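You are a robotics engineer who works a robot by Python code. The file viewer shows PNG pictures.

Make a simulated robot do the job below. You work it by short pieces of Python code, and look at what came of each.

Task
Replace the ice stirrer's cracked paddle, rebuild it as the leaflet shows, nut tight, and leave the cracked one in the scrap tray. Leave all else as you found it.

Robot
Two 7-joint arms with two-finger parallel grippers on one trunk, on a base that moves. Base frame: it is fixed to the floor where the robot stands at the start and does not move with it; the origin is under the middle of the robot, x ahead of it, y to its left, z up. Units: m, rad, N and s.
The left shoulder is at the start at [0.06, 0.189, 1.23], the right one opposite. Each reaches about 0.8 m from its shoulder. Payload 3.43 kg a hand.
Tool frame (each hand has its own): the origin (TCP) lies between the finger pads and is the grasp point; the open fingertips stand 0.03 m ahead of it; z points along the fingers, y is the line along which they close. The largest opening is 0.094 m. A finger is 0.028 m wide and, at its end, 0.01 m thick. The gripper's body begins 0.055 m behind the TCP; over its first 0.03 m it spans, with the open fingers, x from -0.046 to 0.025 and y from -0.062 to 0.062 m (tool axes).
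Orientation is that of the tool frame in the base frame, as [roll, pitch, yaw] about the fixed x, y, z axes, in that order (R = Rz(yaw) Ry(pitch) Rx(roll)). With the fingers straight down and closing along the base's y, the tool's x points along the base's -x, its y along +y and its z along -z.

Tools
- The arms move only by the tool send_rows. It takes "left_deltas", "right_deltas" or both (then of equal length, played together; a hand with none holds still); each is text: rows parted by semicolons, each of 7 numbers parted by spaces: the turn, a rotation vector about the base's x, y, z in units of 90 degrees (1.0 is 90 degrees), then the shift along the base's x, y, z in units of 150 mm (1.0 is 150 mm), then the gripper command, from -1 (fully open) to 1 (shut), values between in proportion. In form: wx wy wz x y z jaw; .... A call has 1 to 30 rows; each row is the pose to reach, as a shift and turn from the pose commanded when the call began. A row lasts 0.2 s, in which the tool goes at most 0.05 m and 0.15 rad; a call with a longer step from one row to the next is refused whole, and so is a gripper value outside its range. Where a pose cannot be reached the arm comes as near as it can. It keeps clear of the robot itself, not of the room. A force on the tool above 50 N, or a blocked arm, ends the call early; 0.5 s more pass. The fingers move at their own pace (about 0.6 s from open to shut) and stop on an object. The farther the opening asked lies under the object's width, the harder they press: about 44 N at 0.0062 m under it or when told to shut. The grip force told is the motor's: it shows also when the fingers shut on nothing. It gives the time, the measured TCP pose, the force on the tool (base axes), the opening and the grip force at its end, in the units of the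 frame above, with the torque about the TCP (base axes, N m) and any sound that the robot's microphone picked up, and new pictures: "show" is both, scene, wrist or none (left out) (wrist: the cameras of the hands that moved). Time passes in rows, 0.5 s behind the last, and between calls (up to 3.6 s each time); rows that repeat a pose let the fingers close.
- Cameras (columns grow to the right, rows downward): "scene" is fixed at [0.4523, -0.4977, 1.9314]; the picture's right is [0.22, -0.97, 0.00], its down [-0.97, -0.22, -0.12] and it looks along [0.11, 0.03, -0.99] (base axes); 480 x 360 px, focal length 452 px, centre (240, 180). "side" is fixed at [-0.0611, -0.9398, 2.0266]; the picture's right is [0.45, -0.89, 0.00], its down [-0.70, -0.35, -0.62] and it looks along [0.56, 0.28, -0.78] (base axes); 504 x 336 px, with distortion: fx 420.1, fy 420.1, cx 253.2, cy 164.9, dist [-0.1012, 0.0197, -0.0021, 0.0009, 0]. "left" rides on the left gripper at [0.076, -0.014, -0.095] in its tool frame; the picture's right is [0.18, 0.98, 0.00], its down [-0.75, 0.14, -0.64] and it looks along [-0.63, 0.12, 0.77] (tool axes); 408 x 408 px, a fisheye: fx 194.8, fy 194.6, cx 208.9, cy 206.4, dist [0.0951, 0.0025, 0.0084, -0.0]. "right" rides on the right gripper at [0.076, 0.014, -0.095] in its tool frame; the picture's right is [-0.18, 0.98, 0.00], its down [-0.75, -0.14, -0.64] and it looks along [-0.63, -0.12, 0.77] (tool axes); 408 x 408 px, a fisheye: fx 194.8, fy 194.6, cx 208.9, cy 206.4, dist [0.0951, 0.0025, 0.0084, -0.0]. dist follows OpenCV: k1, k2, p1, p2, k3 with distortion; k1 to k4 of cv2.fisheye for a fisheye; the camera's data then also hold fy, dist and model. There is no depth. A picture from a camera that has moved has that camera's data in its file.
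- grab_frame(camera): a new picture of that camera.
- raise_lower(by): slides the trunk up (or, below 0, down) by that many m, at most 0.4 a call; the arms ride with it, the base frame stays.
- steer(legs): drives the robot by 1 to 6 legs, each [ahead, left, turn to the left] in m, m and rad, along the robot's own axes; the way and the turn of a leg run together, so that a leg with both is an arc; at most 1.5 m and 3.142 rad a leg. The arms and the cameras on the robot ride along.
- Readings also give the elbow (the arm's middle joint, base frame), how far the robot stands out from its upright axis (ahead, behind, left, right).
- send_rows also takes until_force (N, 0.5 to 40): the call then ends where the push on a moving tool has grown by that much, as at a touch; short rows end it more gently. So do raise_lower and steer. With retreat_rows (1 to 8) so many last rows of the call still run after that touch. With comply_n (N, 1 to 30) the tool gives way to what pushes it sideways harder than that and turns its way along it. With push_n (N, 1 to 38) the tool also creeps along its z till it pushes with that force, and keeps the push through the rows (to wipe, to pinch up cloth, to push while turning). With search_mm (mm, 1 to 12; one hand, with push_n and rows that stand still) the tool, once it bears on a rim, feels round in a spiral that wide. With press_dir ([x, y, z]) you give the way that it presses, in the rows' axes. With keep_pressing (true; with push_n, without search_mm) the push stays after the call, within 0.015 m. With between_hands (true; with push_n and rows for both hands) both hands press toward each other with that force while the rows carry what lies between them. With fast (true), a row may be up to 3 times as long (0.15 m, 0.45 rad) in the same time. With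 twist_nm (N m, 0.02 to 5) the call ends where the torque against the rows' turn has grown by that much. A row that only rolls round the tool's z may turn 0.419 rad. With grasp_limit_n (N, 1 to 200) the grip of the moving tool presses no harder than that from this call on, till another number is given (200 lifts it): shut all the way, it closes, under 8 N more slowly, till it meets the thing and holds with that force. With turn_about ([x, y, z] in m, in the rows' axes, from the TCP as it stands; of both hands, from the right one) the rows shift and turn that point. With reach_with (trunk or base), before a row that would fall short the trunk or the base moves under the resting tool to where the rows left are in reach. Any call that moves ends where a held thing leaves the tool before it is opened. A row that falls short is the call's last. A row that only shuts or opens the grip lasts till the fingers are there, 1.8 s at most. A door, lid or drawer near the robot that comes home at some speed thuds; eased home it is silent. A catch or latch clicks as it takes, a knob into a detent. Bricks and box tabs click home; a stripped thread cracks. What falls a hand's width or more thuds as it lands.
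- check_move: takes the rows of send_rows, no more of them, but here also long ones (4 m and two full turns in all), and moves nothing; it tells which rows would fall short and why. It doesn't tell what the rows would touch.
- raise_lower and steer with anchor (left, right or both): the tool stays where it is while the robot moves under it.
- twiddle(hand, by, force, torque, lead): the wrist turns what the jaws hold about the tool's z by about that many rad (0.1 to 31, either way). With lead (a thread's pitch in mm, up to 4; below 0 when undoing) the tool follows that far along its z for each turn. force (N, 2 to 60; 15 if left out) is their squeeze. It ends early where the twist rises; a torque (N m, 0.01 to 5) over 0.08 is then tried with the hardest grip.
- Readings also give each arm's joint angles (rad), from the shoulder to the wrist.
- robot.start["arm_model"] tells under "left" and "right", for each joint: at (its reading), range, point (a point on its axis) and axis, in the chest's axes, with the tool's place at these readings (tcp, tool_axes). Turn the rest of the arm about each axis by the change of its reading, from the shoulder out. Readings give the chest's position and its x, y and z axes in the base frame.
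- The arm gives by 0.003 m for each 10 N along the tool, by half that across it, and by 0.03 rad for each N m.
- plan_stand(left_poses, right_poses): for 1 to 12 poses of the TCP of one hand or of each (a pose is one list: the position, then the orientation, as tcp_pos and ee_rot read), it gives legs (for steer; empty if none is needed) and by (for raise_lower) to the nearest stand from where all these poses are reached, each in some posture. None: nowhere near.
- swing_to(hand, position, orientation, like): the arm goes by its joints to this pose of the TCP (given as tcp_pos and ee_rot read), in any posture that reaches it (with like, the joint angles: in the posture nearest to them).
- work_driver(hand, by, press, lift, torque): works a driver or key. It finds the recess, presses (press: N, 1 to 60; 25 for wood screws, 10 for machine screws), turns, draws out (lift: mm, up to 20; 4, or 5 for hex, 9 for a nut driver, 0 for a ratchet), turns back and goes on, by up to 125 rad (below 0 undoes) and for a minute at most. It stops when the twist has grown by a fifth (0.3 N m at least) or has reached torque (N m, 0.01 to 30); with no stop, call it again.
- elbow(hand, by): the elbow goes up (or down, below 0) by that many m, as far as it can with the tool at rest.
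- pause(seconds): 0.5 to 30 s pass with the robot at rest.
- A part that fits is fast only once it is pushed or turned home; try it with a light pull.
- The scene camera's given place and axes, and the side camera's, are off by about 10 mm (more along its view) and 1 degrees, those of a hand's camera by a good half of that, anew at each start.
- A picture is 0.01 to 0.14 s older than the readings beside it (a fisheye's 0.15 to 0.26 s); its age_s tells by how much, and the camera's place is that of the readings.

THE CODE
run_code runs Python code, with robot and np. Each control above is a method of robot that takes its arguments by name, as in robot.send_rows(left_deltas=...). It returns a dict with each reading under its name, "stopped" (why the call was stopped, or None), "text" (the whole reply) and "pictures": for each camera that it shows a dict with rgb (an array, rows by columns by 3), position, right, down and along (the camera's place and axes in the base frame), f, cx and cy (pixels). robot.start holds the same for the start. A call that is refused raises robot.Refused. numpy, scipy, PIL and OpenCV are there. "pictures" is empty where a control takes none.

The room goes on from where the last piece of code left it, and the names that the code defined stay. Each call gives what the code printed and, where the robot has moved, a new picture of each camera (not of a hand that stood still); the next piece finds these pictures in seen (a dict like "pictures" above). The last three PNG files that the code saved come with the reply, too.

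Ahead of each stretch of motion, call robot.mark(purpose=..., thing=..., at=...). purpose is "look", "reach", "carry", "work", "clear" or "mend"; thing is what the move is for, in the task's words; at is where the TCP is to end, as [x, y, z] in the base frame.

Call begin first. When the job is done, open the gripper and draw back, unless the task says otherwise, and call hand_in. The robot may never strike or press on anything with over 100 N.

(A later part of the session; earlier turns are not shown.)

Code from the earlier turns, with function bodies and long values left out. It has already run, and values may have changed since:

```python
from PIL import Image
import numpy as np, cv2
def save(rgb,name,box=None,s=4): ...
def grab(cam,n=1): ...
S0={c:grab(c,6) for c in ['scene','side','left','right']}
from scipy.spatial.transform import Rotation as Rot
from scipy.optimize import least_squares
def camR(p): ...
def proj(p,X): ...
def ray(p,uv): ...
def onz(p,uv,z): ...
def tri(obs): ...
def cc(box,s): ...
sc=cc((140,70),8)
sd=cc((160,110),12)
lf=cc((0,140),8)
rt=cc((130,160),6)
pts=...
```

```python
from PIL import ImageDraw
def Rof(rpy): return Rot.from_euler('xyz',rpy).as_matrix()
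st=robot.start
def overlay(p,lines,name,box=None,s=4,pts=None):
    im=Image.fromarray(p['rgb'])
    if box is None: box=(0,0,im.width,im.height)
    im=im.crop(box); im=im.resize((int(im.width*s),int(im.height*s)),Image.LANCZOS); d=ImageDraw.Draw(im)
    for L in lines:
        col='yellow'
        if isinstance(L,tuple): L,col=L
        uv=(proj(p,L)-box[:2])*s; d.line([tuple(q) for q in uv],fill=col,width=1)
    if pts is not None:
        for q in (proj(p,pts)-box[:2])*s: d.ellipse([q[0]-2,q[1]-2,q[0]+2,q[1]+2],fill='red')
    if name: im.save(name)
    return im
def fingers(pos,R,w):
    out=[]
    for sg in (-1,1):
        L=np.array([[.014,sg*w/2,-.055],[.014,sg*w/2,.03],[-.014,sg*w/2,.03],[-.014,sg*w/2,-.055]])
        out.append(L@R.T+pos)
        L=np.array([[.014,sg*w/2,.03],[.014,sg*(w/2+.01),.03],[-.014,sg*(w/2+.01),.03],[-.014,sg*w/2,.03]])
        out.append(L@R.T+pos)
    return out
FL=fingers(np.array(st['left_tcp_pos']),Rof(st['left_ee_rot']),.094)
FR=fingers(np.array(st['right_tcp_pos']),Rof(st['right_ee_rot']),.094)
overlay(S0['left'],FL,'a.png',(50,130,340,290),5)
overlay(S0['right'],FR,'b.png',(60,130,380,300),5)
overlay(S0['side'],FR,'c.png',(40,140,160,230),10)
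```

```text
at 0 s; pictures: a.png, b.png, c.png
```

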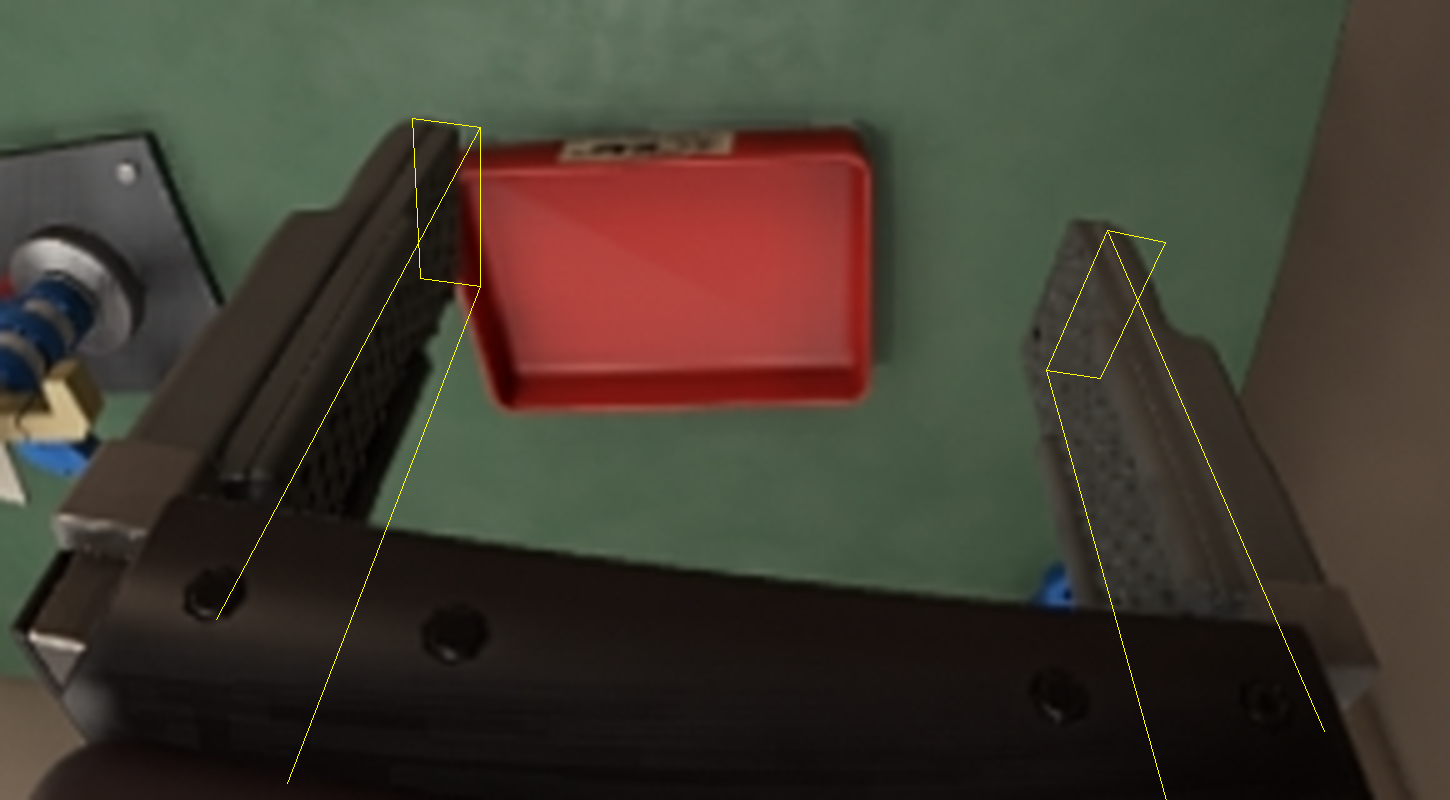

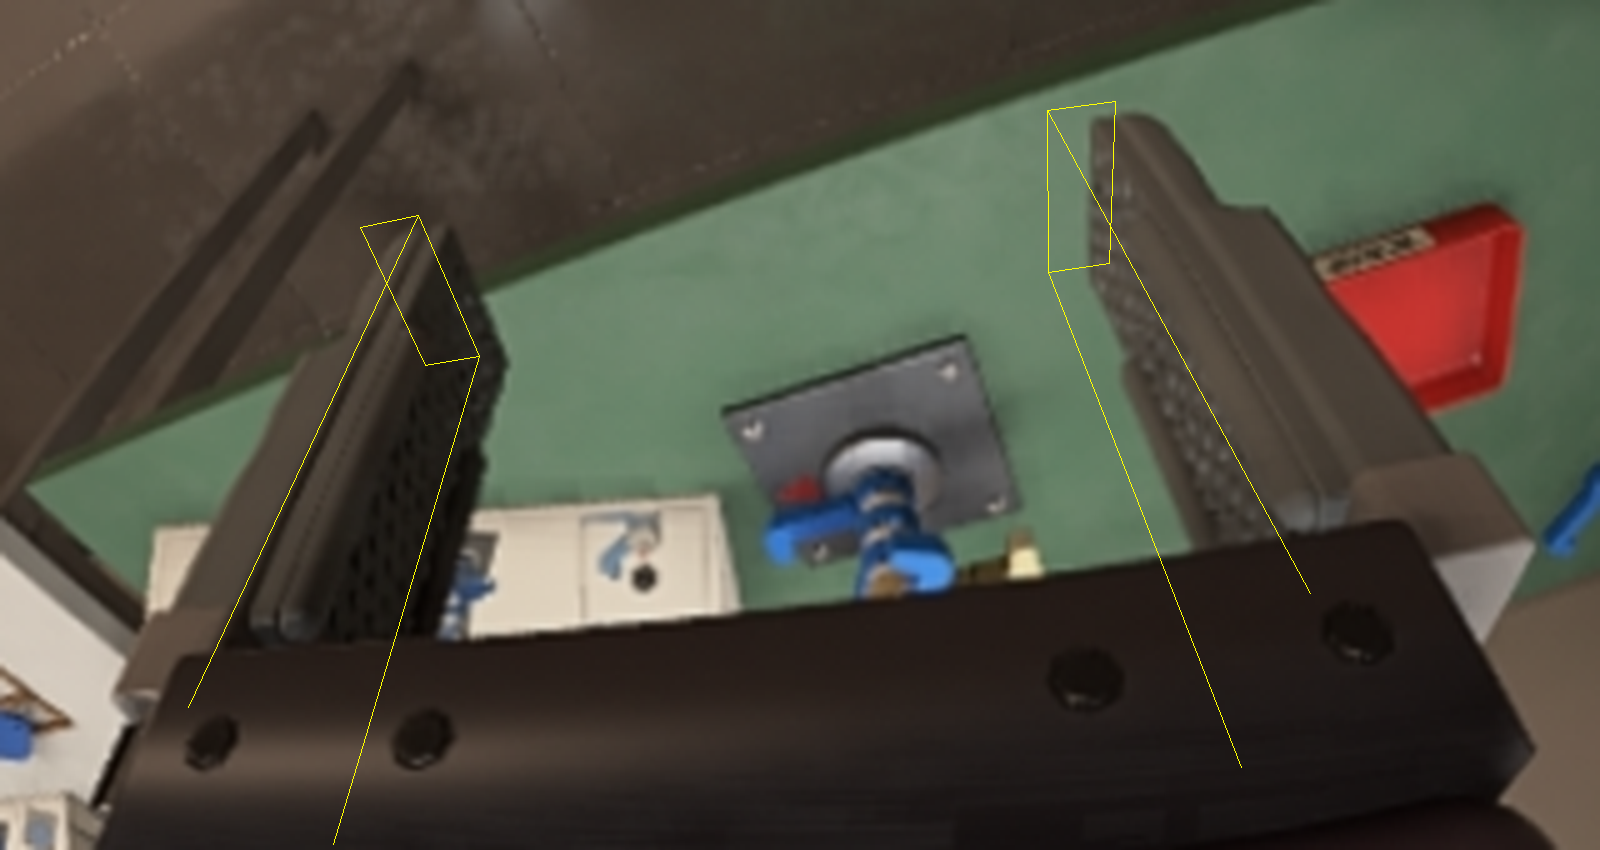

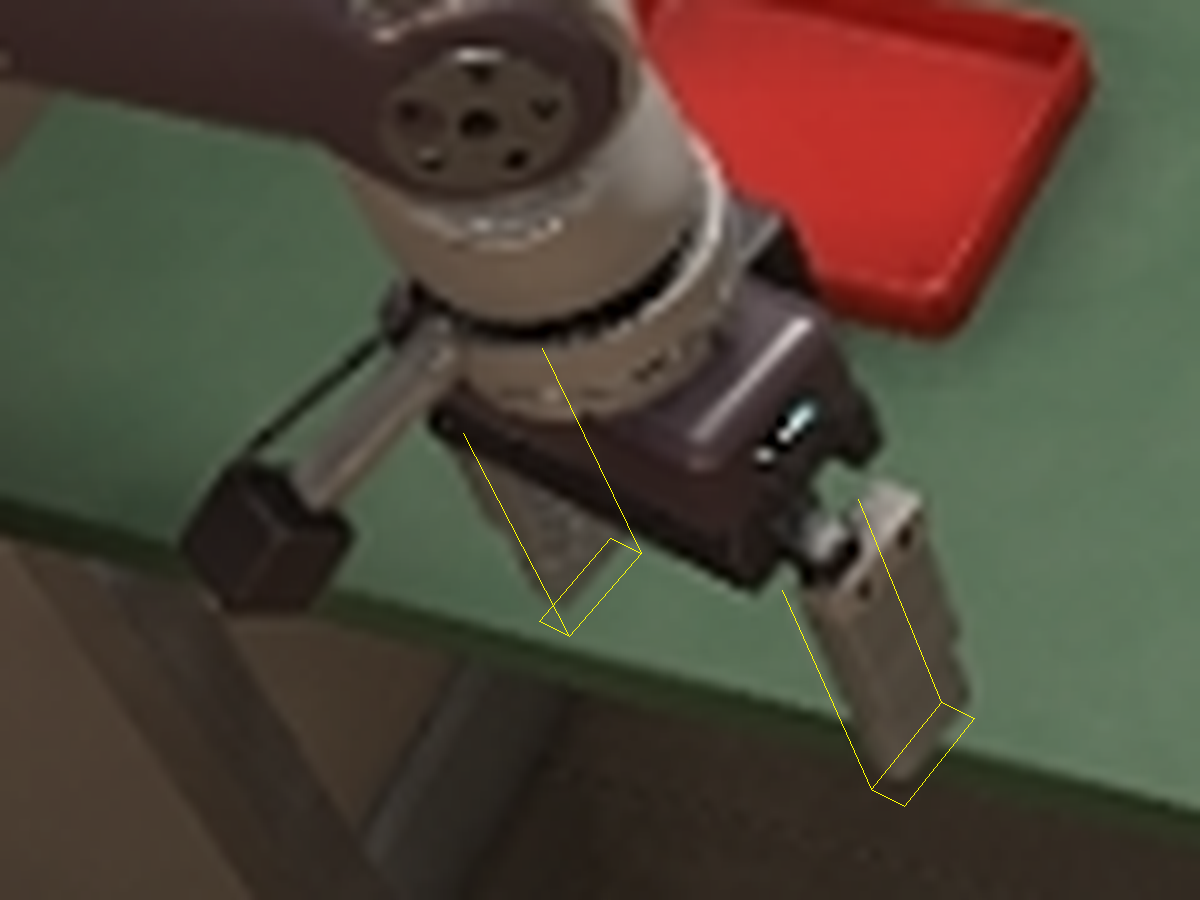

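```python
CAMS=['scene','side','left','right']
ERR={c:np.zeros(6) for c in CAMS}
def corr(p,cam,e=None):
    e=ERR[cam] if e is None else e
    R=camR(p); q=dict(p); q['position']=p['position']+R.T@e[:3]
    R2=Rot.from_rotvec(e[3:]).as_matrix()@R
    q['right'],q['down'],q['along']=R2; return q
for c in CAMS: S0[c]['cam']=c
s3=lambda u,v:(u/3,v/3); l35=lambda u,v:(u/3.5,v/3.5)
la=cc((50,130),5); rb=cc((60,130),5); sdc=cc((40,140),10); sa=cc((235,35),6); sc5=cc((80,70),5)
OBS=[]  # (name, pic, uv, sigma)
for k,o in pts.items():
    for c,uv in o: OBS.append((k,S0[c],uv,.5))
more={'tabNL':[('side',s3(63,551)),('left',l35(1150,299))],
 'tabNR':[('side',s3(1102,813)),('scene',s3(1355,683)),('right',rb(24,485))],
 'leafBL':[('side',sc5(738,575)),('scene',sa(24,683)),('left',lf(303,358)),('right',rt(442,414))],
 'leafBR':[('side',sc5(1309,865)),('scene',sa(1068,979)),('right',rb(156,528))],
 'leafTL':[('side',sc5(852,160)),('scene',sa(176,52)),('left',l35(10,1035))],
 'leaf11nut':[('side',sc5(814,543)),('scene',sa(169,633)),('left',lf(137,468)),('right',rt(353,514))],
 'spare':[('left',la(1066,598))],
 'cornFR':[('side',sd(793,645)),('scene',sc(690,340))],
}
for k,o in more.items():
    for c,uv in o: OBS.append((k,S0[c],uv,.6))
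KN=[] # known points (X,pic,uv,sigma)
def tp(r,h,v): return np.array(r[h+'_tcp_pos'])+Rof(r[h+'_ee_rot'])@np.array(v)
KN+=[(tp(st,'left',[.014,-.047,.03]),S0['left'],la(459,125),1.),(tp(st,'left',[-.014,-.047,.03]),S0['left'],la(458,278),1.5),
     (tp(st,'left',[.014,.047,.03]),S0['left'],la(1074,217),1.),(tp(st,'left',[-.014,.047,.03]),S0['left'],la(1021,352),1.),
     (tp(st,'right',[.014,-.047,.03]),S0['right'],rb(451,226),1.),(tp(st,'right',[-.014,-.047,.03]),S0['right'],rb(511,364),1.),
     (tp(st,'right',[.014,.047,.03]),S0['right'],rb(1093,118),1.),(tp(st,'right',[-.014,.047,.03]),S0['right'],rb(1089,280),1.),
     (tp(st,'right',[.014,-.057,.03]),S0['side'],sdc(903,788),1.),(tp(st,'right',[.014,.047,.03]),S0['side'],sdc(562,615),1.)]
PT={}
def BA(verbose=True,extra=None):
    names=sorted({o[0] for o in OBS})
    for n in names:
        if n not in PT: PT[n]=tri([(corr(o[1],o[1]['cam']),o[2]) for o in OBS if o[0]==n])[0]
    x0=np.concatenate([ERR[c] for c in CAMS]+[PT[n] for n in names])
    def f(x,rep=False):
        E={c:x[6*i:6*i+6] for i,c in enumerate(CAMS)}; X={n:x[24+3*i:27+3*i] for i,n in enumerate(names)}
        cache={}
        def cp(p):
            if id(p) not in cache: cache[id(p)]=corr(p,p['cam'],E[p['cam']])
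            return cache[id(p)]
        r=[]
        for n,p,uv,s in OBS:
            d=proj(cp(p),X[n])[0]-uv; r+=list(d/s)
            if rep and np.abs(d).max()>1.5*s: print(n,p['cam'],d)
        for Y,p,uv,s in KN:
            d=proj(cp(p),Y)[0]-uv; r+=list(d/s)
            if rep and np.abs(d).max()>1.*s: print('kn',p['cam'],d)
        for c in CAMS:
            k=1 if c in('scene','side') else .55
            r+=list(E[c][:3]/(k*np.array([.007,.007,.012])))+list(E[c][3:]/(k*.012))
        for g in (['boltNL','boltNR','boltFL','boltFR'],['cornNL','cornNR','cornFR'],['tabNL','tabNR'],['leafBL','leafBR']):
            z=np.array([X[n][2] for n in g]); r+=list((z-z.mean())/.0005)
        c=np.mean([X[n] for n in ['boltNL','boltNR','boltFL','boltFR']],0); r+=list((c-X['top'])[:2]/.001)
        if extra: r+=list(extra(X))
        return np.array(r)
    s=least_squares(f,x0,loss='soft_l1',x_scale=.01)
    f(s.x,verbose)
    for i,c in enumerate(CAMS): ERR[c]=s.x[6*i:6*i+6]
    C=np.linalg.inv(s.jac.T@s.jac); sdv=np.sqrt(np.diag(C))
    for i,n in enumerate(names):
        PT[n]=s.x[24+3*i:27+3*i]
        if verbose: print(n,PT[n],sdv[24+3*i:27+3*i])
    if verbose: print(ERR,s.cost)
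BA()
```

```text
boltFL [ 0.6783 -0.3056  0.8692] [0.0034 0.0025 0.0032]
boltFR [ 0.7042 -0.4232  0.8692] [0.0036 0.0028 0.0032]
boltNL [ 0.5604 -0.3311  0.8693] [0.0026 0.0021 0.0032]
boltNR [ 0.5862 -0.4489  0.8691] [0.0029 0.0025 0.0032]
cornFR [ 0.7227 -0.4345  0.862 ] [0.0039 0.003  0.0033]
cornNL [ 0.5446 -0.3201  0.862 ] [0.0025 0.002  0.0032]
cornNR [ 0.5771 -0.4661  0.8619] [0.0029 0.0026 0.0033]
leaf11nut [ 0.6657 -0.5329  0.9057] [0.0036 0.003  0.0038]
leafBL [ 0.6446 -0.4826  0.8606] [0.0035 0.0028 0.0038]
leafBR [ 0.6157 -0.9066  0.8606] [0.0042 0.0054 0.0038]
leafTL [ 0.7958 -0.4922  1.1226] [0.0042 0.0032 0.0031]
spare [0.7583 0.182  0.8799] [0.0083 0.0063 0.0073]
tabNL [0.3095 0.1665 0.854 ] [0.0022 0.004  0.0045]
tabNR [ 0.5662 -1.0099  0.8539] [0.0043 0.0059 0.0045]
top [ 0.6322 -0.377   1.1147] [0.003  0.0024 0.0032]
{'scene': array([ 0.0043,  0.0023,  0.0195,  0.0056, -0.0236, -0.0148]), 'side': array([-0.0004, -0.0008,  0.0016,  0.0031, -0.0008,  0.0098]), 'left': array([ 0.0058,  0.0022, -0.0036,  0.0006,  0.0099, -0.0045]), 'right': array([-0.0047, -0.0017,  0.0023,  0.0011,  0.0071,  0.0029])} 12.966071447626698
at 0 s; pictures: none, as the robot has not moved
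```

```python
C0={c:corr(S0[c],c) for c in CAMS}
ctr=np.mean([PT[n] for n in ['boltNL','boltNR','boltFL','boltFR']],0)
d=(PT['boltFL']-PT['boltNL'])+(PT['boltFR']-PT['boltNR']); ang0=np.arctan2(d[1],d[0]); print(np.degrees(ang0))
def RT(a): return Rot.from_euler('z',a).as_matrix()
def toT(X): return (np.array(X)-[ctr[0],ctr[1],0])@RT(ang0)
def frT(x): return np.array(x)@RT(ang0).T+[ctr[0],ctr[1],0]
for n in PT: print(n,toT(PT[n]))
# hook tips (outer top corner)
hk={'p8':[('scene',sc(443,88)),('side',sd(560,78))],
    'p7':[('scene',sc(697,342)),('side',sd(718,337))],
    'p6':[('scene',sc(624,689)),('side',sd(556,600))],
    'p5':[('scene',sc(322,803)),('side',sd(247,690))],
    'p4':[('scene',sc(95,608)),('side',sd(124,540))],
    'p1':[('scene',sc(703,486)),('side',sd(748,707))]}
for k,o in hk.items():
    X,e=tri([(C0[c],uv) for c,uv in o]); print(k,toT(X),e)
for nm,uv in [('tray',s3(55,328)),('tray',s3(303,328)),('tray',s3(303,500)),('tray',s3(52,498))]: print(nm,toT(onz(C0['scene'],uv,.88)))
print('backL',toT(onz(C0['side'],s3(302,230),.855)),'backR',toT(onz(C0['side'],s3(1147,388),.855)))
print('spare',toT(onz(C0['side'],sc5(92,146),.867)),toT(onz(C0['side'],sc5(172,100),.867)))
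print('robot',toT([0,0,0]))
def circ(c,r,n=40):
    t=np.linspace(0,2*np.pi,n); return np.stack([c[0]+r*np.cos(t),c[1]+r*np.sin(t),c[2]+0*t],1)
L=[circ([ctr[0],ctr[1],z],.018) for z in np.arange(.89,1.121,.01)]
overlay(C0['left'],L[::2],'a.png',(0,160,90,290),10)
overlay(C0['side'],L[::2],'b.png',(160,110,235,205),12)
save(S0['side']['rgb'],'c.png',(85,80,125,110),25)
```

```text
12.230173142257053
boltFL [0.0601 0.0602 0.8692]
boltFR [ 0.0606 -0.0602  0.8692]
boltNL [-0.0605  0.0603  0.8693]
boltNR [-0.0602 -0.0603  0.8691]
cornFR [ 0.0763 -0.0751  0.862 ]
cornNL [-0.0736  0.0744  0.862 ]
cornNR [-0.0728 -0.0752  0.8619]
leaf11nut [-0.0003 -0.1593  0.9057]
leafBL [-0.0103 -0.1057  0.8606]
leafBR [-0.1283 -0.5139  0.8606]
leafTL [ 0.1355 -0.147   1.1226]
spare [0.2416 0.5198 0.8799]
tabNL [-0.2003  0.5997  0.854 ]
tabNR [-0.1986 -0.6043  0.8539]
top [-0.0001  0.0002  1.1147]
p8 [ 0.0795 -0.0188  1.0798] [array([-0.1,  0.1]), array([ 0.1, -0. ])]
p7 [ 0.025  -0.0788  1.0538] [array([-0.,  0.]), array([ 0., -0.])]
p6 [-0.0571 -0.0611  1.0372] [array([ 0.2, -0.1]), array([-0.1,  0. ])]
p5 [-0.0811  0.0169  1.0033] [array([-0.3,  0.1]), array([ 0.2, -0. ])]
p4 [-0.0264  0.078   0.9807] [array([ 0.1, -0.1]), array([-0.1,  0. ])]
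p1 [ 0.0237 -0.0793  0.8994] [array([-0.1,  0. ]), array([ 0.1, -0. ])]
tray [0.0785 0.4046 0.88  ]
tray [0.0787 0.2148 0.88  ]
tray [-0.0555  0.2109  0.88  ]
tray [-0.0537  0.4004  0.88  ]
backL [0.3963 0.5994 0.855 ] backR [ 0.4044 -0.6013  0.855 ]
spare [0.2538 0.5288 0.867 ] [0.3216 0.4904 0.867 ]
robot [-0.538   0.5026  0.    ]
at 0 s; pictures: a.png, b.png, c.png
```

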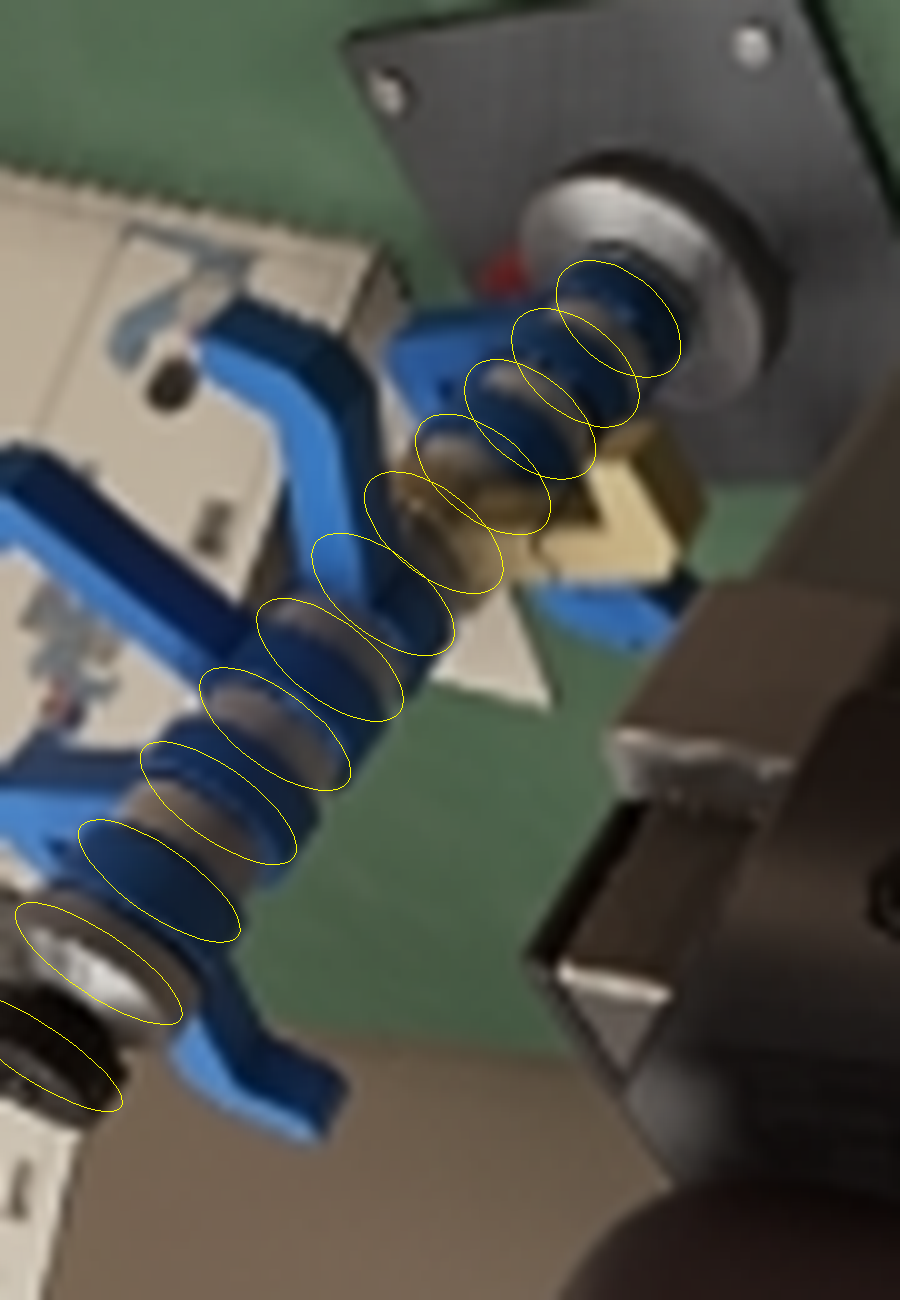

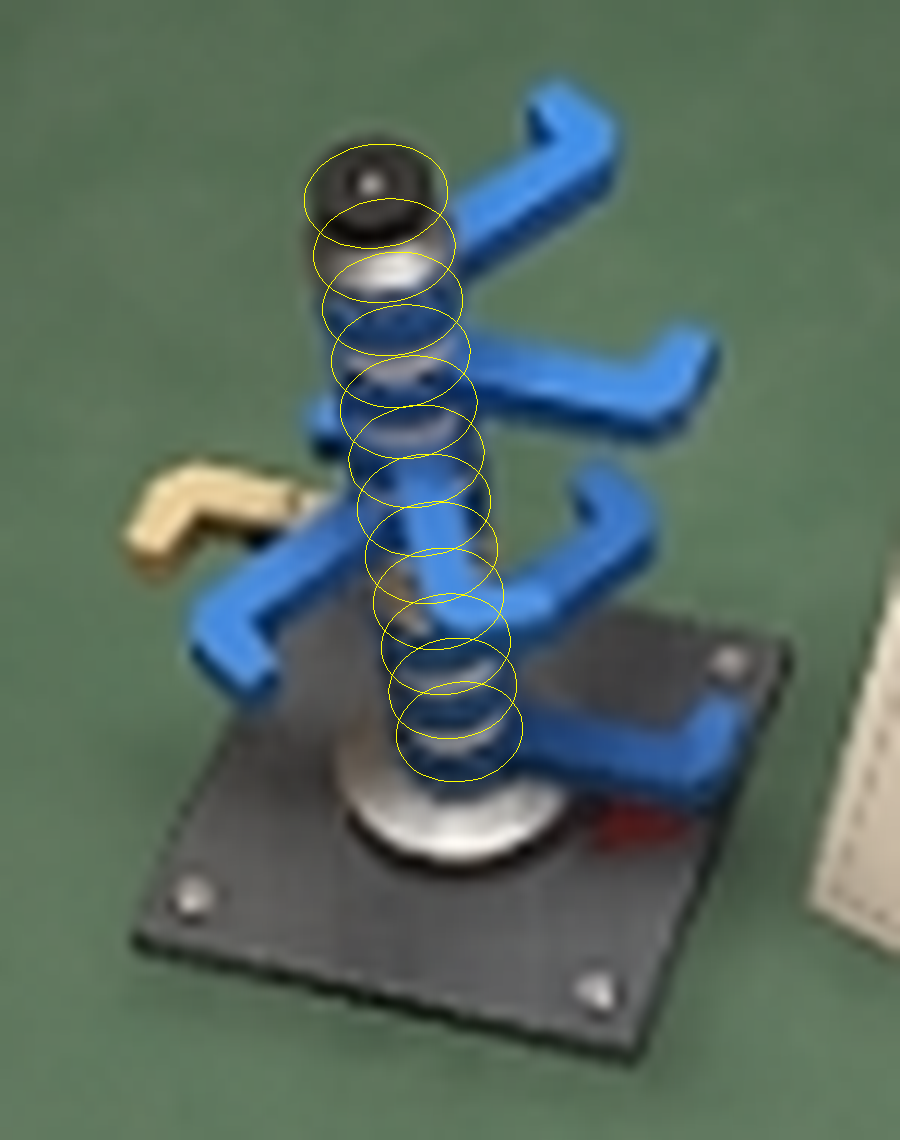

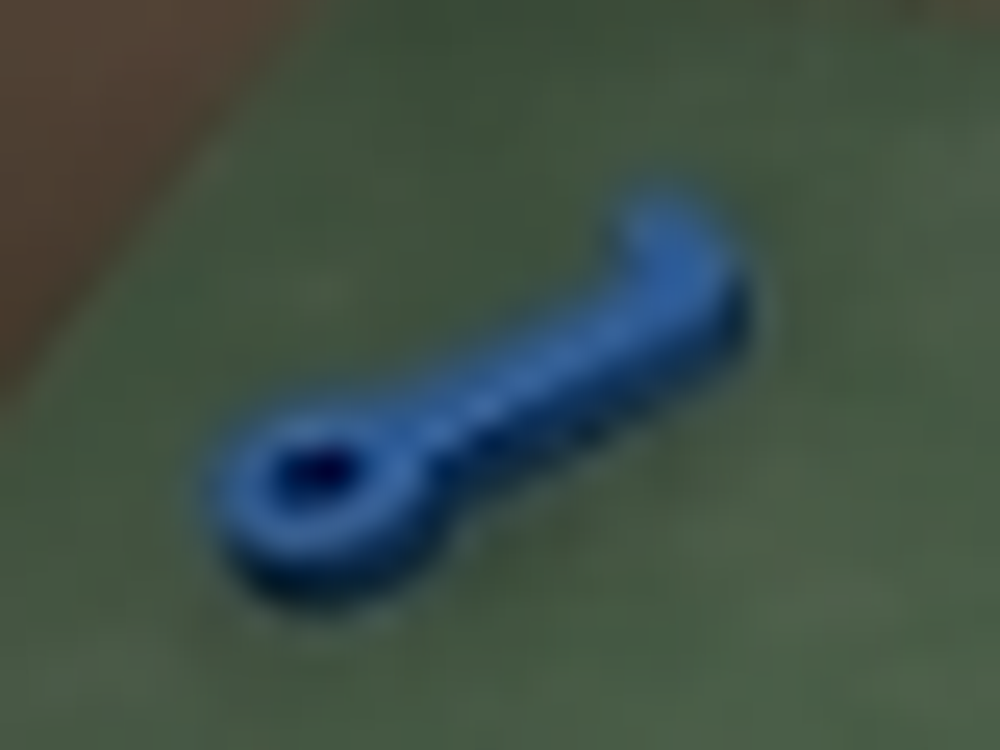

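```python
AM=st['arm_model']
def fk(h,q,full=False):
    m=AM[h]; T=np.eye(4); P=[]; Ax=[]
    for i in range(7):
        a=np.array(m['axis'][i]); a=a/np.linalg.norm(a); p=np.array(m['point'][i])
        P.append(T[:3,:3]@p+T[:3,3]); Ax.append(T[:3,:3]@a)
        R=Rot.from_rotvec(a*(q[i]-m['at'][i])).as_matrix(); M=np.eye(4); M[:3,:3]=R; M[:3,3]=p-R@p; T=T@M
    pos=T[:3,:3]@np.array(m['tcp'])+T[:3,3]; R=T[:3,:3]@np.array(m['tool_axes']).T
    return (pos,R,P,Ax) if full else (pos,R)
def ik(h,pos,R,q0,w=.002):
    rg=np.array(AM[h]['range']); q0=np.clip(q0,rg[:,0]+.03,rg[:,1]-.03)
    def f(q):
        p,Rq=fk(h,q); return np.r_[(p-pos),.2*Rot.from_matrix(Rq@R.T).as_rotvec(),w*(q-q0)]
    s=least_squares(f,q0,bounds=(rg[:,0]+.02,rg[:,1]-.02)); return s.x,np.linalg.norm(s.fun[:6])
A=np.radians(56)
def Rside(hd,a=None): # camera on top, heading hd (rad, in the frame used)
    a=A if a is None else a
    z=np.array([np.sin(a)*np.cos(hd),np.sin(a)*np.sin(hd),-np.cos(a)]); x=np.array([np.cos(a)*np.cos(hd),np.cos(a)*np.sin(hd),np.sin(a)])
    return np.stack([x,np.cross(z,x),z],1)
CORN=np.array([-.014,0,.03])
D=np.radians
def test(stand,zc,verbose=True):
    o=np.array([stand[0],stand[1],zc]); Rb=RT(D(stand[2]))
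    q=np.array([-.5,.5,.3,1.4,1.2,-.6,1.5]); out=[]
    for nm,c,hd in [('top-40',[0,0,1.13],-40),('p8',[0,0,1.07],-40),('top-75',[0,0,1.13],-75),('p4',[0,0,.965],-75),('p5',[0,0,.99],-30),('top15',[0,0,1.13],15),('p6',[0,0,1.015],15),
                    ('tray',[0,.28,.865],-60),('front',[-.15,.05,.856],-30),('mid',[0,.14,.856],0),('back',[.17,.2,.856],-30),('spare',[.254,.529,.856],-15),('spare',[.254,.529,.856],-30)]:
        R=Rside(D(hd)); p=np.array(c)-R@CORN
        q,e=ik('left',Rb.T@(p-o),Rb.T@R,q); print(nm,np.round(q,2),round(e,4))
    q=np.array(AM['right']['at'])
    for z in (1.125,1.17):
        q,e=ik('right',Rb.T@(np.array([0,0,z])-o),Rb.T@Rside(np.pi,0),q); print('nut',np.round(q,2),round(e,4))
test((-.45,.13,0),1.30)
# leaflet rectified
q=np.float32([sa(176,52),(483.2,104.5),sa(1068,979),sa(24,683)])-.5
H=cv2.getPerspectiveTransform(q,np.float32([[0,0],[1500,0],[1500,1060],[0,1060]]))
Image.fromarray(cv2.warpPerspective(S0['scene']['rgb'],H,(1500,1060),flags=cv2.INTER_CUBIC)).save('a.png')
```

```text
top-40 [-0.71 -0.29  1.63  1.09  0.16 -0.26  2.98] 0.0074
p8 [-0.72 -0.08  1.64  1.02  0.17 -0.41  2.98] 0.011
top-75 [-0.46  0.86 -0.21  2.33 -0.69 -0.93  2.98] 0.0554
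p4 [-0.41  1.34 -0.21  2.03 -0.78 -1.01  2.98] 0.0278
p5 [-0.82  1.33 -0.43  2.23  0.41 -0.93  2.98] 0.0269
top15 [-1.05  1.05 -0.43  2.    1.7  -0.94  2.49] 0.0001
p6 [-1.05  1.32 -0.35  1.85  1.55 -0.93  2.74] 0.0
tray [ 0.39  1.63 -0.21  1.85 -1.35 -1.    2.98] 0.0013
front [-0.7   1.81 -0.21  2.24 -0.08 -1.69  2.98] 0.0772
mid [-0.78  1.75 -0.43  1.93  0.93 -0.99  2.98] 0.0507
back [-0.13  1.69 -0.22  1.56 -0.28 -0.87  2.98] 0.0339
spare [ 0.37  1.82 -0.22  1.04 -0.38 -0.52  2.98] 0.0786
spare [ 0.43  1.79 -0.22  1.11 -0.67 -0.63  2.98] 0.1049
nut [-0.15  0.47  0.31  1.73  0.    0.62  0.14] 0.0001
nut [-0.15  0.4   0.26  1.74  0.    0.74  0.14] 0.0
at 0 s; pictures: a.png
```

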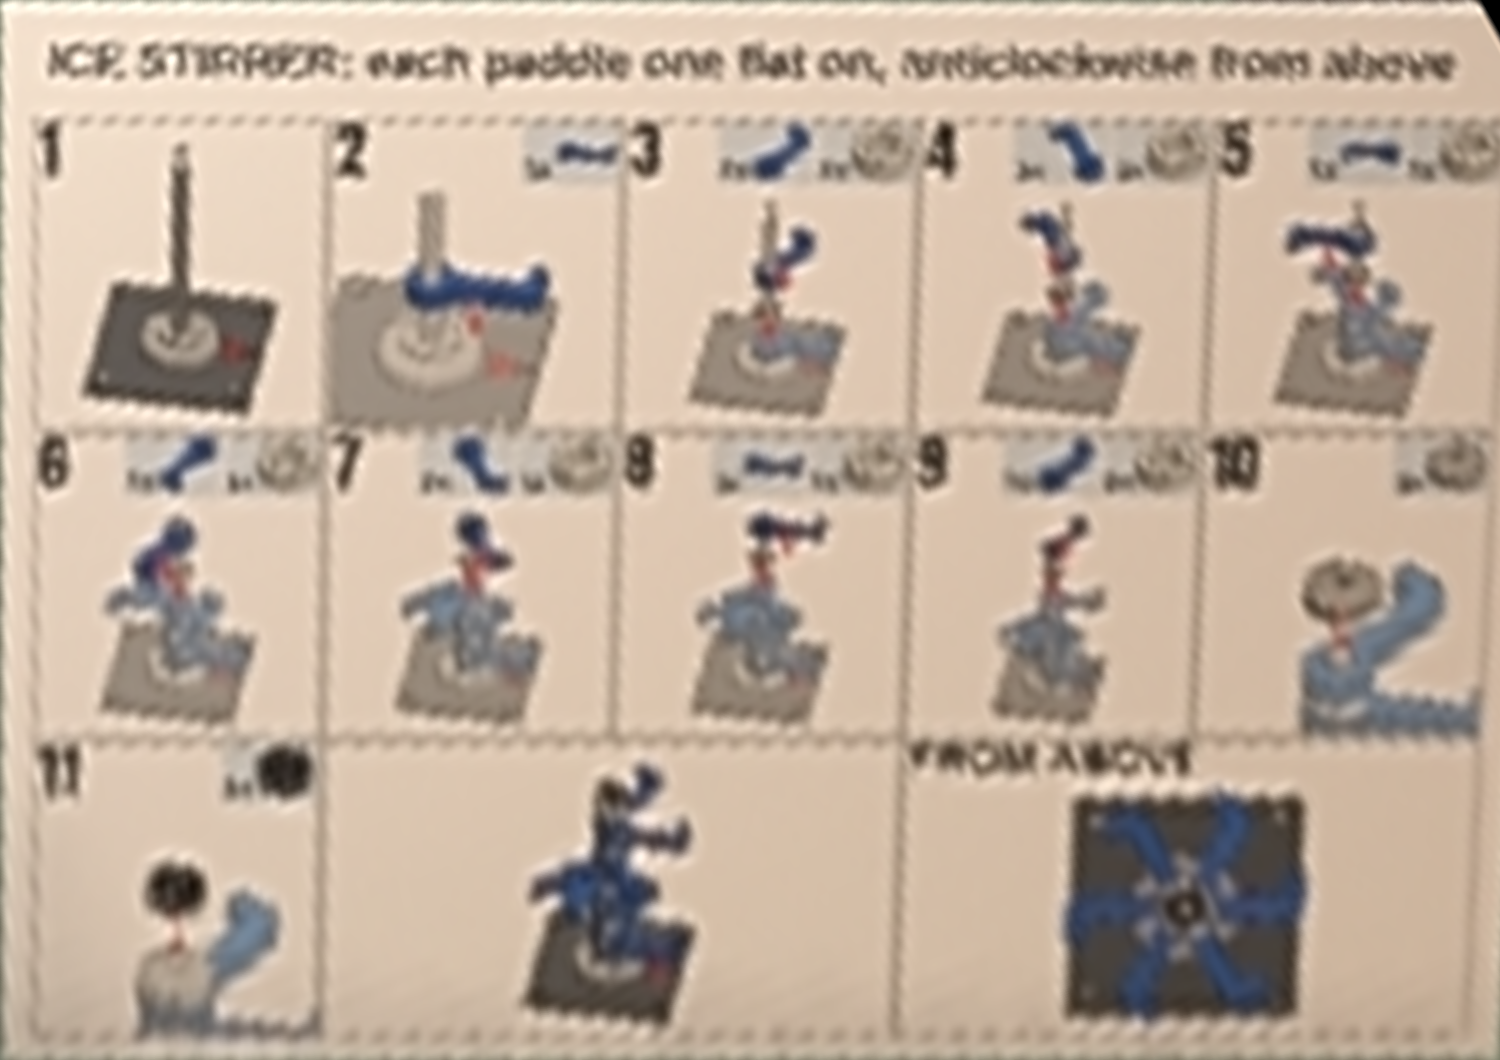

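```python
A=D(45)
def Rside(hd,a=None): # camera below/behind, heading hd (rad)
    a=A if a is None else a
    z=np.array([np.sin(a)*np.cos(hd),np.sin(a)*np.sin(hd),-np.cos(a)]); x=-np.array([np.cos(a)*np.cos(hd),np.cos(a)*np.sin(hd),np.sin(a)])
    return np.stack([x,np.cross(z,x),z],1)
CORN=np.array([.014,0,.03])
LIST=[('top-35',[0,0,1.13],-35),('top-75',[0,0,1.13],-75),('p4',[0,0,.965],-75),('p5',[0,0,.99],-30),('top15',[0,0,1.13],15),('p6',[0,0,1.015],15),
      ('tray',[0,.30,.865],-30),('f1',[-.125,-.05,.856],-20),('f2',[-.125,.1,.856],-20),('f3',[-.125,.25,.856],-30),('mid',[0,.15,.856],0),('back',[.17,.15,.856],-30),('spare',[.254,.529,.856],-15)]
def test(stand,zc):
    o=np.array([stand[0],stand[1],zc]); Rb=RT(D(stand[2])); print(stand,zc)
    for nm,c,hd in LIST:
        R=Rside(D(hd)); p=np.array(c)-R@CORN
        q,e=ik('left',Rb.T@(p-o),Rb.T@R,np.array([-.5,.8,.3,1.6,0,-.6,0])); print('  ',nm,np.round(q,2),round(e,4))
    for z in (1.125,1.17):
        q,e=ik('right',Rb.T@(np.array([0,0,z])-o),Rb.T@Rside(0,0),np.array(AM['right']['at'])); print('   nut',np.round(q,2),round(e,4))
test((-.46,.16,0),1.28)
def pose6(p,R): return list(map(float,p))+list(map(float,Rot.from_matrix(R).as_euler('xyz')))
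Lp=[]
for nm,c,hd in LIST[1:]:
    R=Rside(D(hd)+ang0); Lp.append(pose6(frT(c)-R@CORN,R))
Rp=[pose6(frT([0,0,z]),Rside(ang0,0)) for z in (1.125,1.17)]
r=robot.plan_stand(left_poses=Lp,right_poses=Rp); print(r['text'] if isinstance(r,dict) else r)
for z in (.15,.25): print('base front',onz(C0['left'],l35(780,163),z),onz(C0['scene'],s3(290,790),z))
```

```text
(-0.46, 0.16, 0) 1.28
   top-35 [-0.76  0.52  0.16  1.91  0.44 -0.25 -0.32] 0.0001
   top-75 [-0.5   0.67  0.03  1.83 -1.6  -0.53  0.97] 0.0002
   p4 [-0.5   1.02  0.18  1.63 -1.11 -0.6   0.4 ] 0.0001
   p5 [-0.8   0.83  0.33  1.72  0.38 -0.54 -0.14] 0.0
   top15 [-1.    0.78  0.04  1.56  2.03 -0.85 -1.07] 0.0001
   p6 [-1.    1.03  0.08  1.49  1.84 -0.77 -0.79] 0.0001
   tray [ 0.11  1.06  0.58  1.73 -0.53 -0.97 -0.16] 0.0
   f1 [-1.21  1.25  0.31  1.49  0.94 -0.73 -0.11] 0.0001
   f2 [-0.99  1.07  0.66  1.75  0.5  -1.06  0.22] 0.0
   f3 [-0.15  1.04  0.9   1.83 -0.26 -1.38 -0.22] 0.0
   mid [-0.68  1.15  0.46  1.61  0.64 -0.84  0.06] 0.0
   back [-0.27  1.42  0.16  1.16 -0.46 -0.41  0.24] 0.0001
   spare [ 0.41  1.99 -0.21  0.36 -2.16 -0.54  1.73] 0.0079
   nut [-0.07  0.46  0.28  1.71  0.    0.69  0.07] 0.0
   nut [-0.07  0.4   0.23  1.71  0.    0.81  0.07] 0.0
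legs: None
by: None
base front [ 0.2351 -0.0118  0.15  ] [ 0.2249 -0.0304  0.15  ]
base front [ 0.244 -0.016  0.25 ] [ 0.2379 -0.0571  0.25  ]
at 0 s; pictures: scene, side
```

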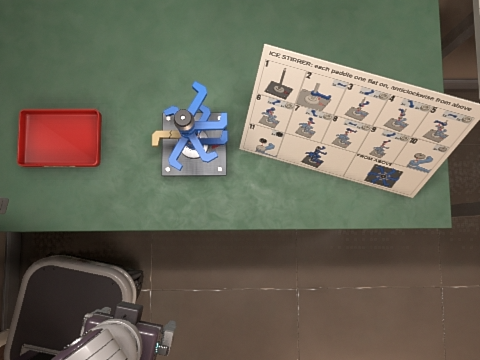

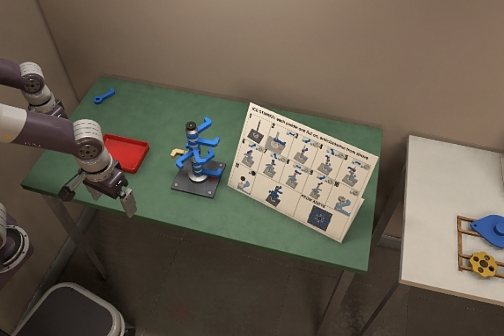

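```python
def virt(stand,zc,c,hd,a=None,corner=True):
    # T-frame pose seen from stand, mapped onto the robot as it stands now
    Rb=RT(D(stand[2])); R=Rside(D(hd),a); p=np.array(c,float)-(R@CORN if corner else 0)
    return Rb.T@(p-[stand[0],stand[1],zc])+[0.002,0,1.23], Rb.T@R
def vtest(stand,zc,L=LIST):
    print(stand,zc)
    for nm,c,hd in L:
        r=robot.plan_stand(left_poses=[pose6(*virt(stand,zc,c,hd))]); print('  ',nm,r['text'].replace('\n',' '))
    r=robot.plan_stand(right_poses=[pose6(*virt(stand,zc,[0,0,z],0,0,False)) for z in (1.125,1.17)]); print('   nut',r['text'].replace('\n',' '))
vtest((-.46,.16,0),1.28)
vtest((-.42,.18,0),1.28)
```

```text
(-0.46, 0.16, 0) 1.28
   top-35 legs: [] by: 0.0
   top-75 legs: [] by: 0.0
   p4 legs: [] by: 0.0
   p5 legs: [] by: 0.0
   top15 legs: [] by: 0.0
   p6 legs: [] by: 0.0
   tray legs: [] by: 0.0
   f1 legs: [[-0.075, 0.0, 0.0]] by: 0.0
   f2 legs: [] by: 0.0
   f3 legs: [] by: 0.0
   mid legs: [] by: 0.0
   back legs: [] by: -0.1
   spare legs: [[0.075, 0.0, 0.0]] by: -0.2
   nut legs: [] by: 0.0
(-0.42, 0.18, 0) 1.28
   top-35 legs: [] by: 0.0
   top-75 legs: [] by: 0.0
   p4 legs: [] by: 0.0
   p5 legs: [] by: 0.0
   top15 legs: [] by: 0.0
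   p6 legs: [] by: 0.0
   tray legs: [] by: 0.0
   f1 legs: [[-0.075, 0.0, 0.0]] by: 0.0
   f2 legs: [[-0.075, 0.0, 0.0]] by: 0.0
   f3 legs: [] by: 0.0
   mid legs: [] by: 0.0
   back legs: [] by: -0.1
   spare legs: [[0.075, 0.0, 0.0]] by: -0.1
   nut legs: [] by: 0.0
at 0 s; pictures: scene, side
```

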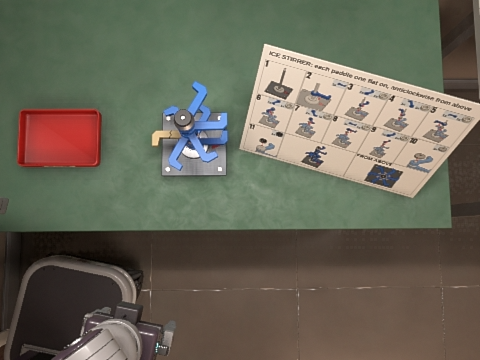

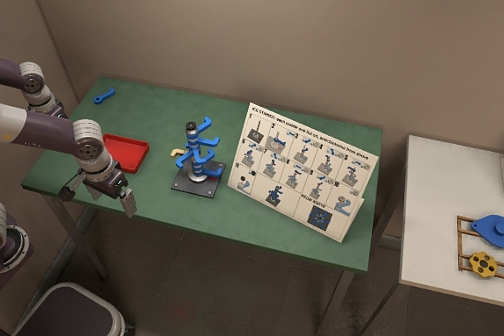

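```python
print('leg foot',toT(onz(C0['side'],s3(316,838),0)),toT(onz(C0['side'],s3(303,832),0)))
print('right leg foot',toT(onz(C0['right'],rb(412,62),0)),toT(onz(C0['right'],rb(318,112),0)))
print('left wall floor',toT(onz(C0['side'],s3(205,765),0)),toT(onz(C0['side'],s3(290,645),0)),toT(onz(C0['left'],l35(985,200),0)),toT(onz(C0['scene'],s3(62,730),0)))
for z in (.2,.25):
    print(z,[np.round(onz(C0['scene'],s3(*u),z)[:2],3) for u in [(85,805),(170,765),(290,788),(380,815),(412,880),(428,815),(20,1040)]])
    print(z,[np.round(onz(C0['left'],l35(*u),z)[:2],3) for u in [(645,50),(680,130),(780,163),(900,175),(960,120),(990,10)]])
for zz in (.868,):
    h=toT(onz(C0['side'],(85+322/25,80+470/25),zz)); t=toT(onz(C0['side'],(85+690/25,80+255/25),zz)); print(h,t,np.degrees(np.arctan2(*(t-h)[1::-1])))
    h=toT(onz(C0['right'],rt(1513,400),zz)); t=toT(onz(C0['right'],rt(1446,472),zz)); print(h,t,np.degrees(np.arctan2(*(t-h)[1::-1])))
    print(toT(onz(C0['left'],la(1066,598),zz)))
save(S0['side']['rgb'],'a.png',(0,160,160,336),6)
LR=[('nut',[0,0,1.095],20,0),('nutup',[0,0,1.135],20,0),('p7',[0,0,1.04],70,0),('p7up',[0,0,1.135],70,0),('p6',[0,0,1.015],30,45),('p6up',[0,0,1.135],30,45),('p5',[0,0,.99],-10,45),('p5up',[0,0,1.135],-10,45),
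    ('p4',[0,0,.965],70,45),('p4up',[0,0,1.135],70,45),('tray',[-.01,.26,.865],65,45),('f1',[-.125,-.05,.856],30,45),('f2',[-.125,-.14,.856],20,45),('f3',[-.125,-.23,.856],20,45),('g1',[-.125,.05,.856],45,0),('g2',[-.125,.15,.856],45,0),('g3',[-.05,.15,.856],45,0)]
def virt2(stand,zc,c,hd,a):
    Rb=RT(D(stand[2])); R=Rside(D(hd),D(a)); p=np.array(c,float)-R@(CORN if a>5 else np.array([0,0,.03]))
    return pose6(Rb.T@(p-[stand[0],stand[1],zc])+[0.002,0,1.23], Rb.T@R)
def vt2(stand,zc):
    print(stand,zc)
    for nm,c,hd,a in LR:
        r=robot.plan_stand(right_poses=[virt2(stand,zc,c,hd,a)])
        if r['legs']!=[] or r['by']!=0: print('  ',nm,r['text'].replace('\n',' '))
    for z in (.965,1.135):
        r=robot.plan_stand(left_poses=[virt2(stand,zc,[0,0,z],66,45)]); print('   left',z,r['text'].replace('\n',' '))
vt2((-.45,-.06,15),1.28)
vt2((-.46,-.06,5),1.28)
for stand in [(-.37,.30,-12),(-.42,.33,-12),(-.45,.45,-12)]:
    r=robot.plan_stand(left_poses=[virt2(stand,1.23,[.254,.529,.856],-55,45)]); print(stand,r['text'].replace('\n',' '))
```

```text
leg foot [-0.1705  0.5411  0.    ] [-0.167   0.5679  0.    ]
right leg foot [-0.1572 -0.5427  0.    ] [-0.1556 -0.7189 -0.    ]
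left wall floor [-0.1029  0.7988  0.    ] [0.1679 0.7685 0.    ] [-0.276   0.7804  0.    ] [-0.2514  0.784   0.    ]
0.2 [array([0.162, 0.197]), array([0.231, 0.108]), array([ 0.234, -0.043]), array([ 0.225, -0.159]), array([ 0.156, -0.216]), array([ 0.237, -0.217]), array([-0.124,  0.201])]
0.2 [array([ 0.127, -0.207]), array([ 0.22 , -0.148]), array([ 0.24 , -0.014]), array([0.219, 0.143]), array([0.129, 0.203]), array([-0.017,  0.204])]
0.25 [array([0.171, 0.177]), array([0.237, 0.09 ]), array([ 0.24 , -0.057]), array([ 0.231, -0.169]), array([ 0.165, -0.224]), array([ 0.243, -0.225]), array([-0.107,  0.181])]
0.25 [array([ 0.137, -0.2  ]), array([ 0.226, -0.144]), array([ 0.244, -0.016]), array([0.224, 0.134]), array([0.139, 0.19 ]), array([-0.   ,  0.191])]
[0.2544 0.5313 0.868 ] [0.3176 0.4964 0.868 ] -28.905677036845596
[0.26   0.5341 0.868 ] [0.3181 0.4943 0.868 ] -34.38965910222524
[0.2578 0.5244 0.868 ]
(-0.45, -0.06, 15) 1.28
   nut legs: [[0.0, 0.0, 0.262]] by: 0.0
   nutup legs: [[0.0, 0.0, 0.262]] by: 0.0
   p7 legs: [[0.0, 0.0, 0.262]] by: 0.0
   p7up legs: [[0.0, 0.0, 0.262]] by: 0.0
   p6up legs: [] by: 0.1
   tray legs: [] by: -0.1
   f1 legs: [] by: 0.1
   f2 legs: [] by: 0.1
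   g1 legs: [] by: -0.1
   g3 legs: [[0.075, 0.0, 0.0]] by: 0.0
   left 0.965 legs: [] by: -0.1
   left 1.135 legs: [] by: 0.0
(-0.46, -0.06, 5) 1.28
   nut legs: [[0.075, -0.075, 0.0]] by: 0.1
   nutup legs: [[0.0, 0.0, 0.524]] by: 0.0
   p7 legs: [[-0.075, 0.0, 0.0], [0.0, 0.0, 0.262]] by: 0.0
   p7up legs: [[0.0, 0.0, 0.524]] by: 0.0
   p6 legs: [[0.0, -0.075, 0.0]] by: 0.0
   p6up legs: [[0.0, -0.075, 0.0]] by: 0.0
   p4 legs: [] by: 0.1
   p4up legs: [[-0.075, 0.0, 0.0]] by: 0.0
   tray legs: [] by: -0.2
   g2 legs: [[0.075, 0.0, 0.0]] by: 0.0
   g3 legs: [[0.075, 0.0, 0.0]] by: -0.1
   left 0.965 legs: [] by: 0.0
   left 1.135 legs: [] by: 0.0
(-0.37, 0.3, -12) legs: [[0.075, 0.0, 0.0]] by: 0.0
(-0.42, 0.33, -12) legs: [[0.075, 0.0, 0.0]] by: -0.1
(-0.45, 0.45, -12) legs: [[0.075, 0.0, 0.0]] by: -0.1
at 0 s; pictures: scene, side, a.png
```

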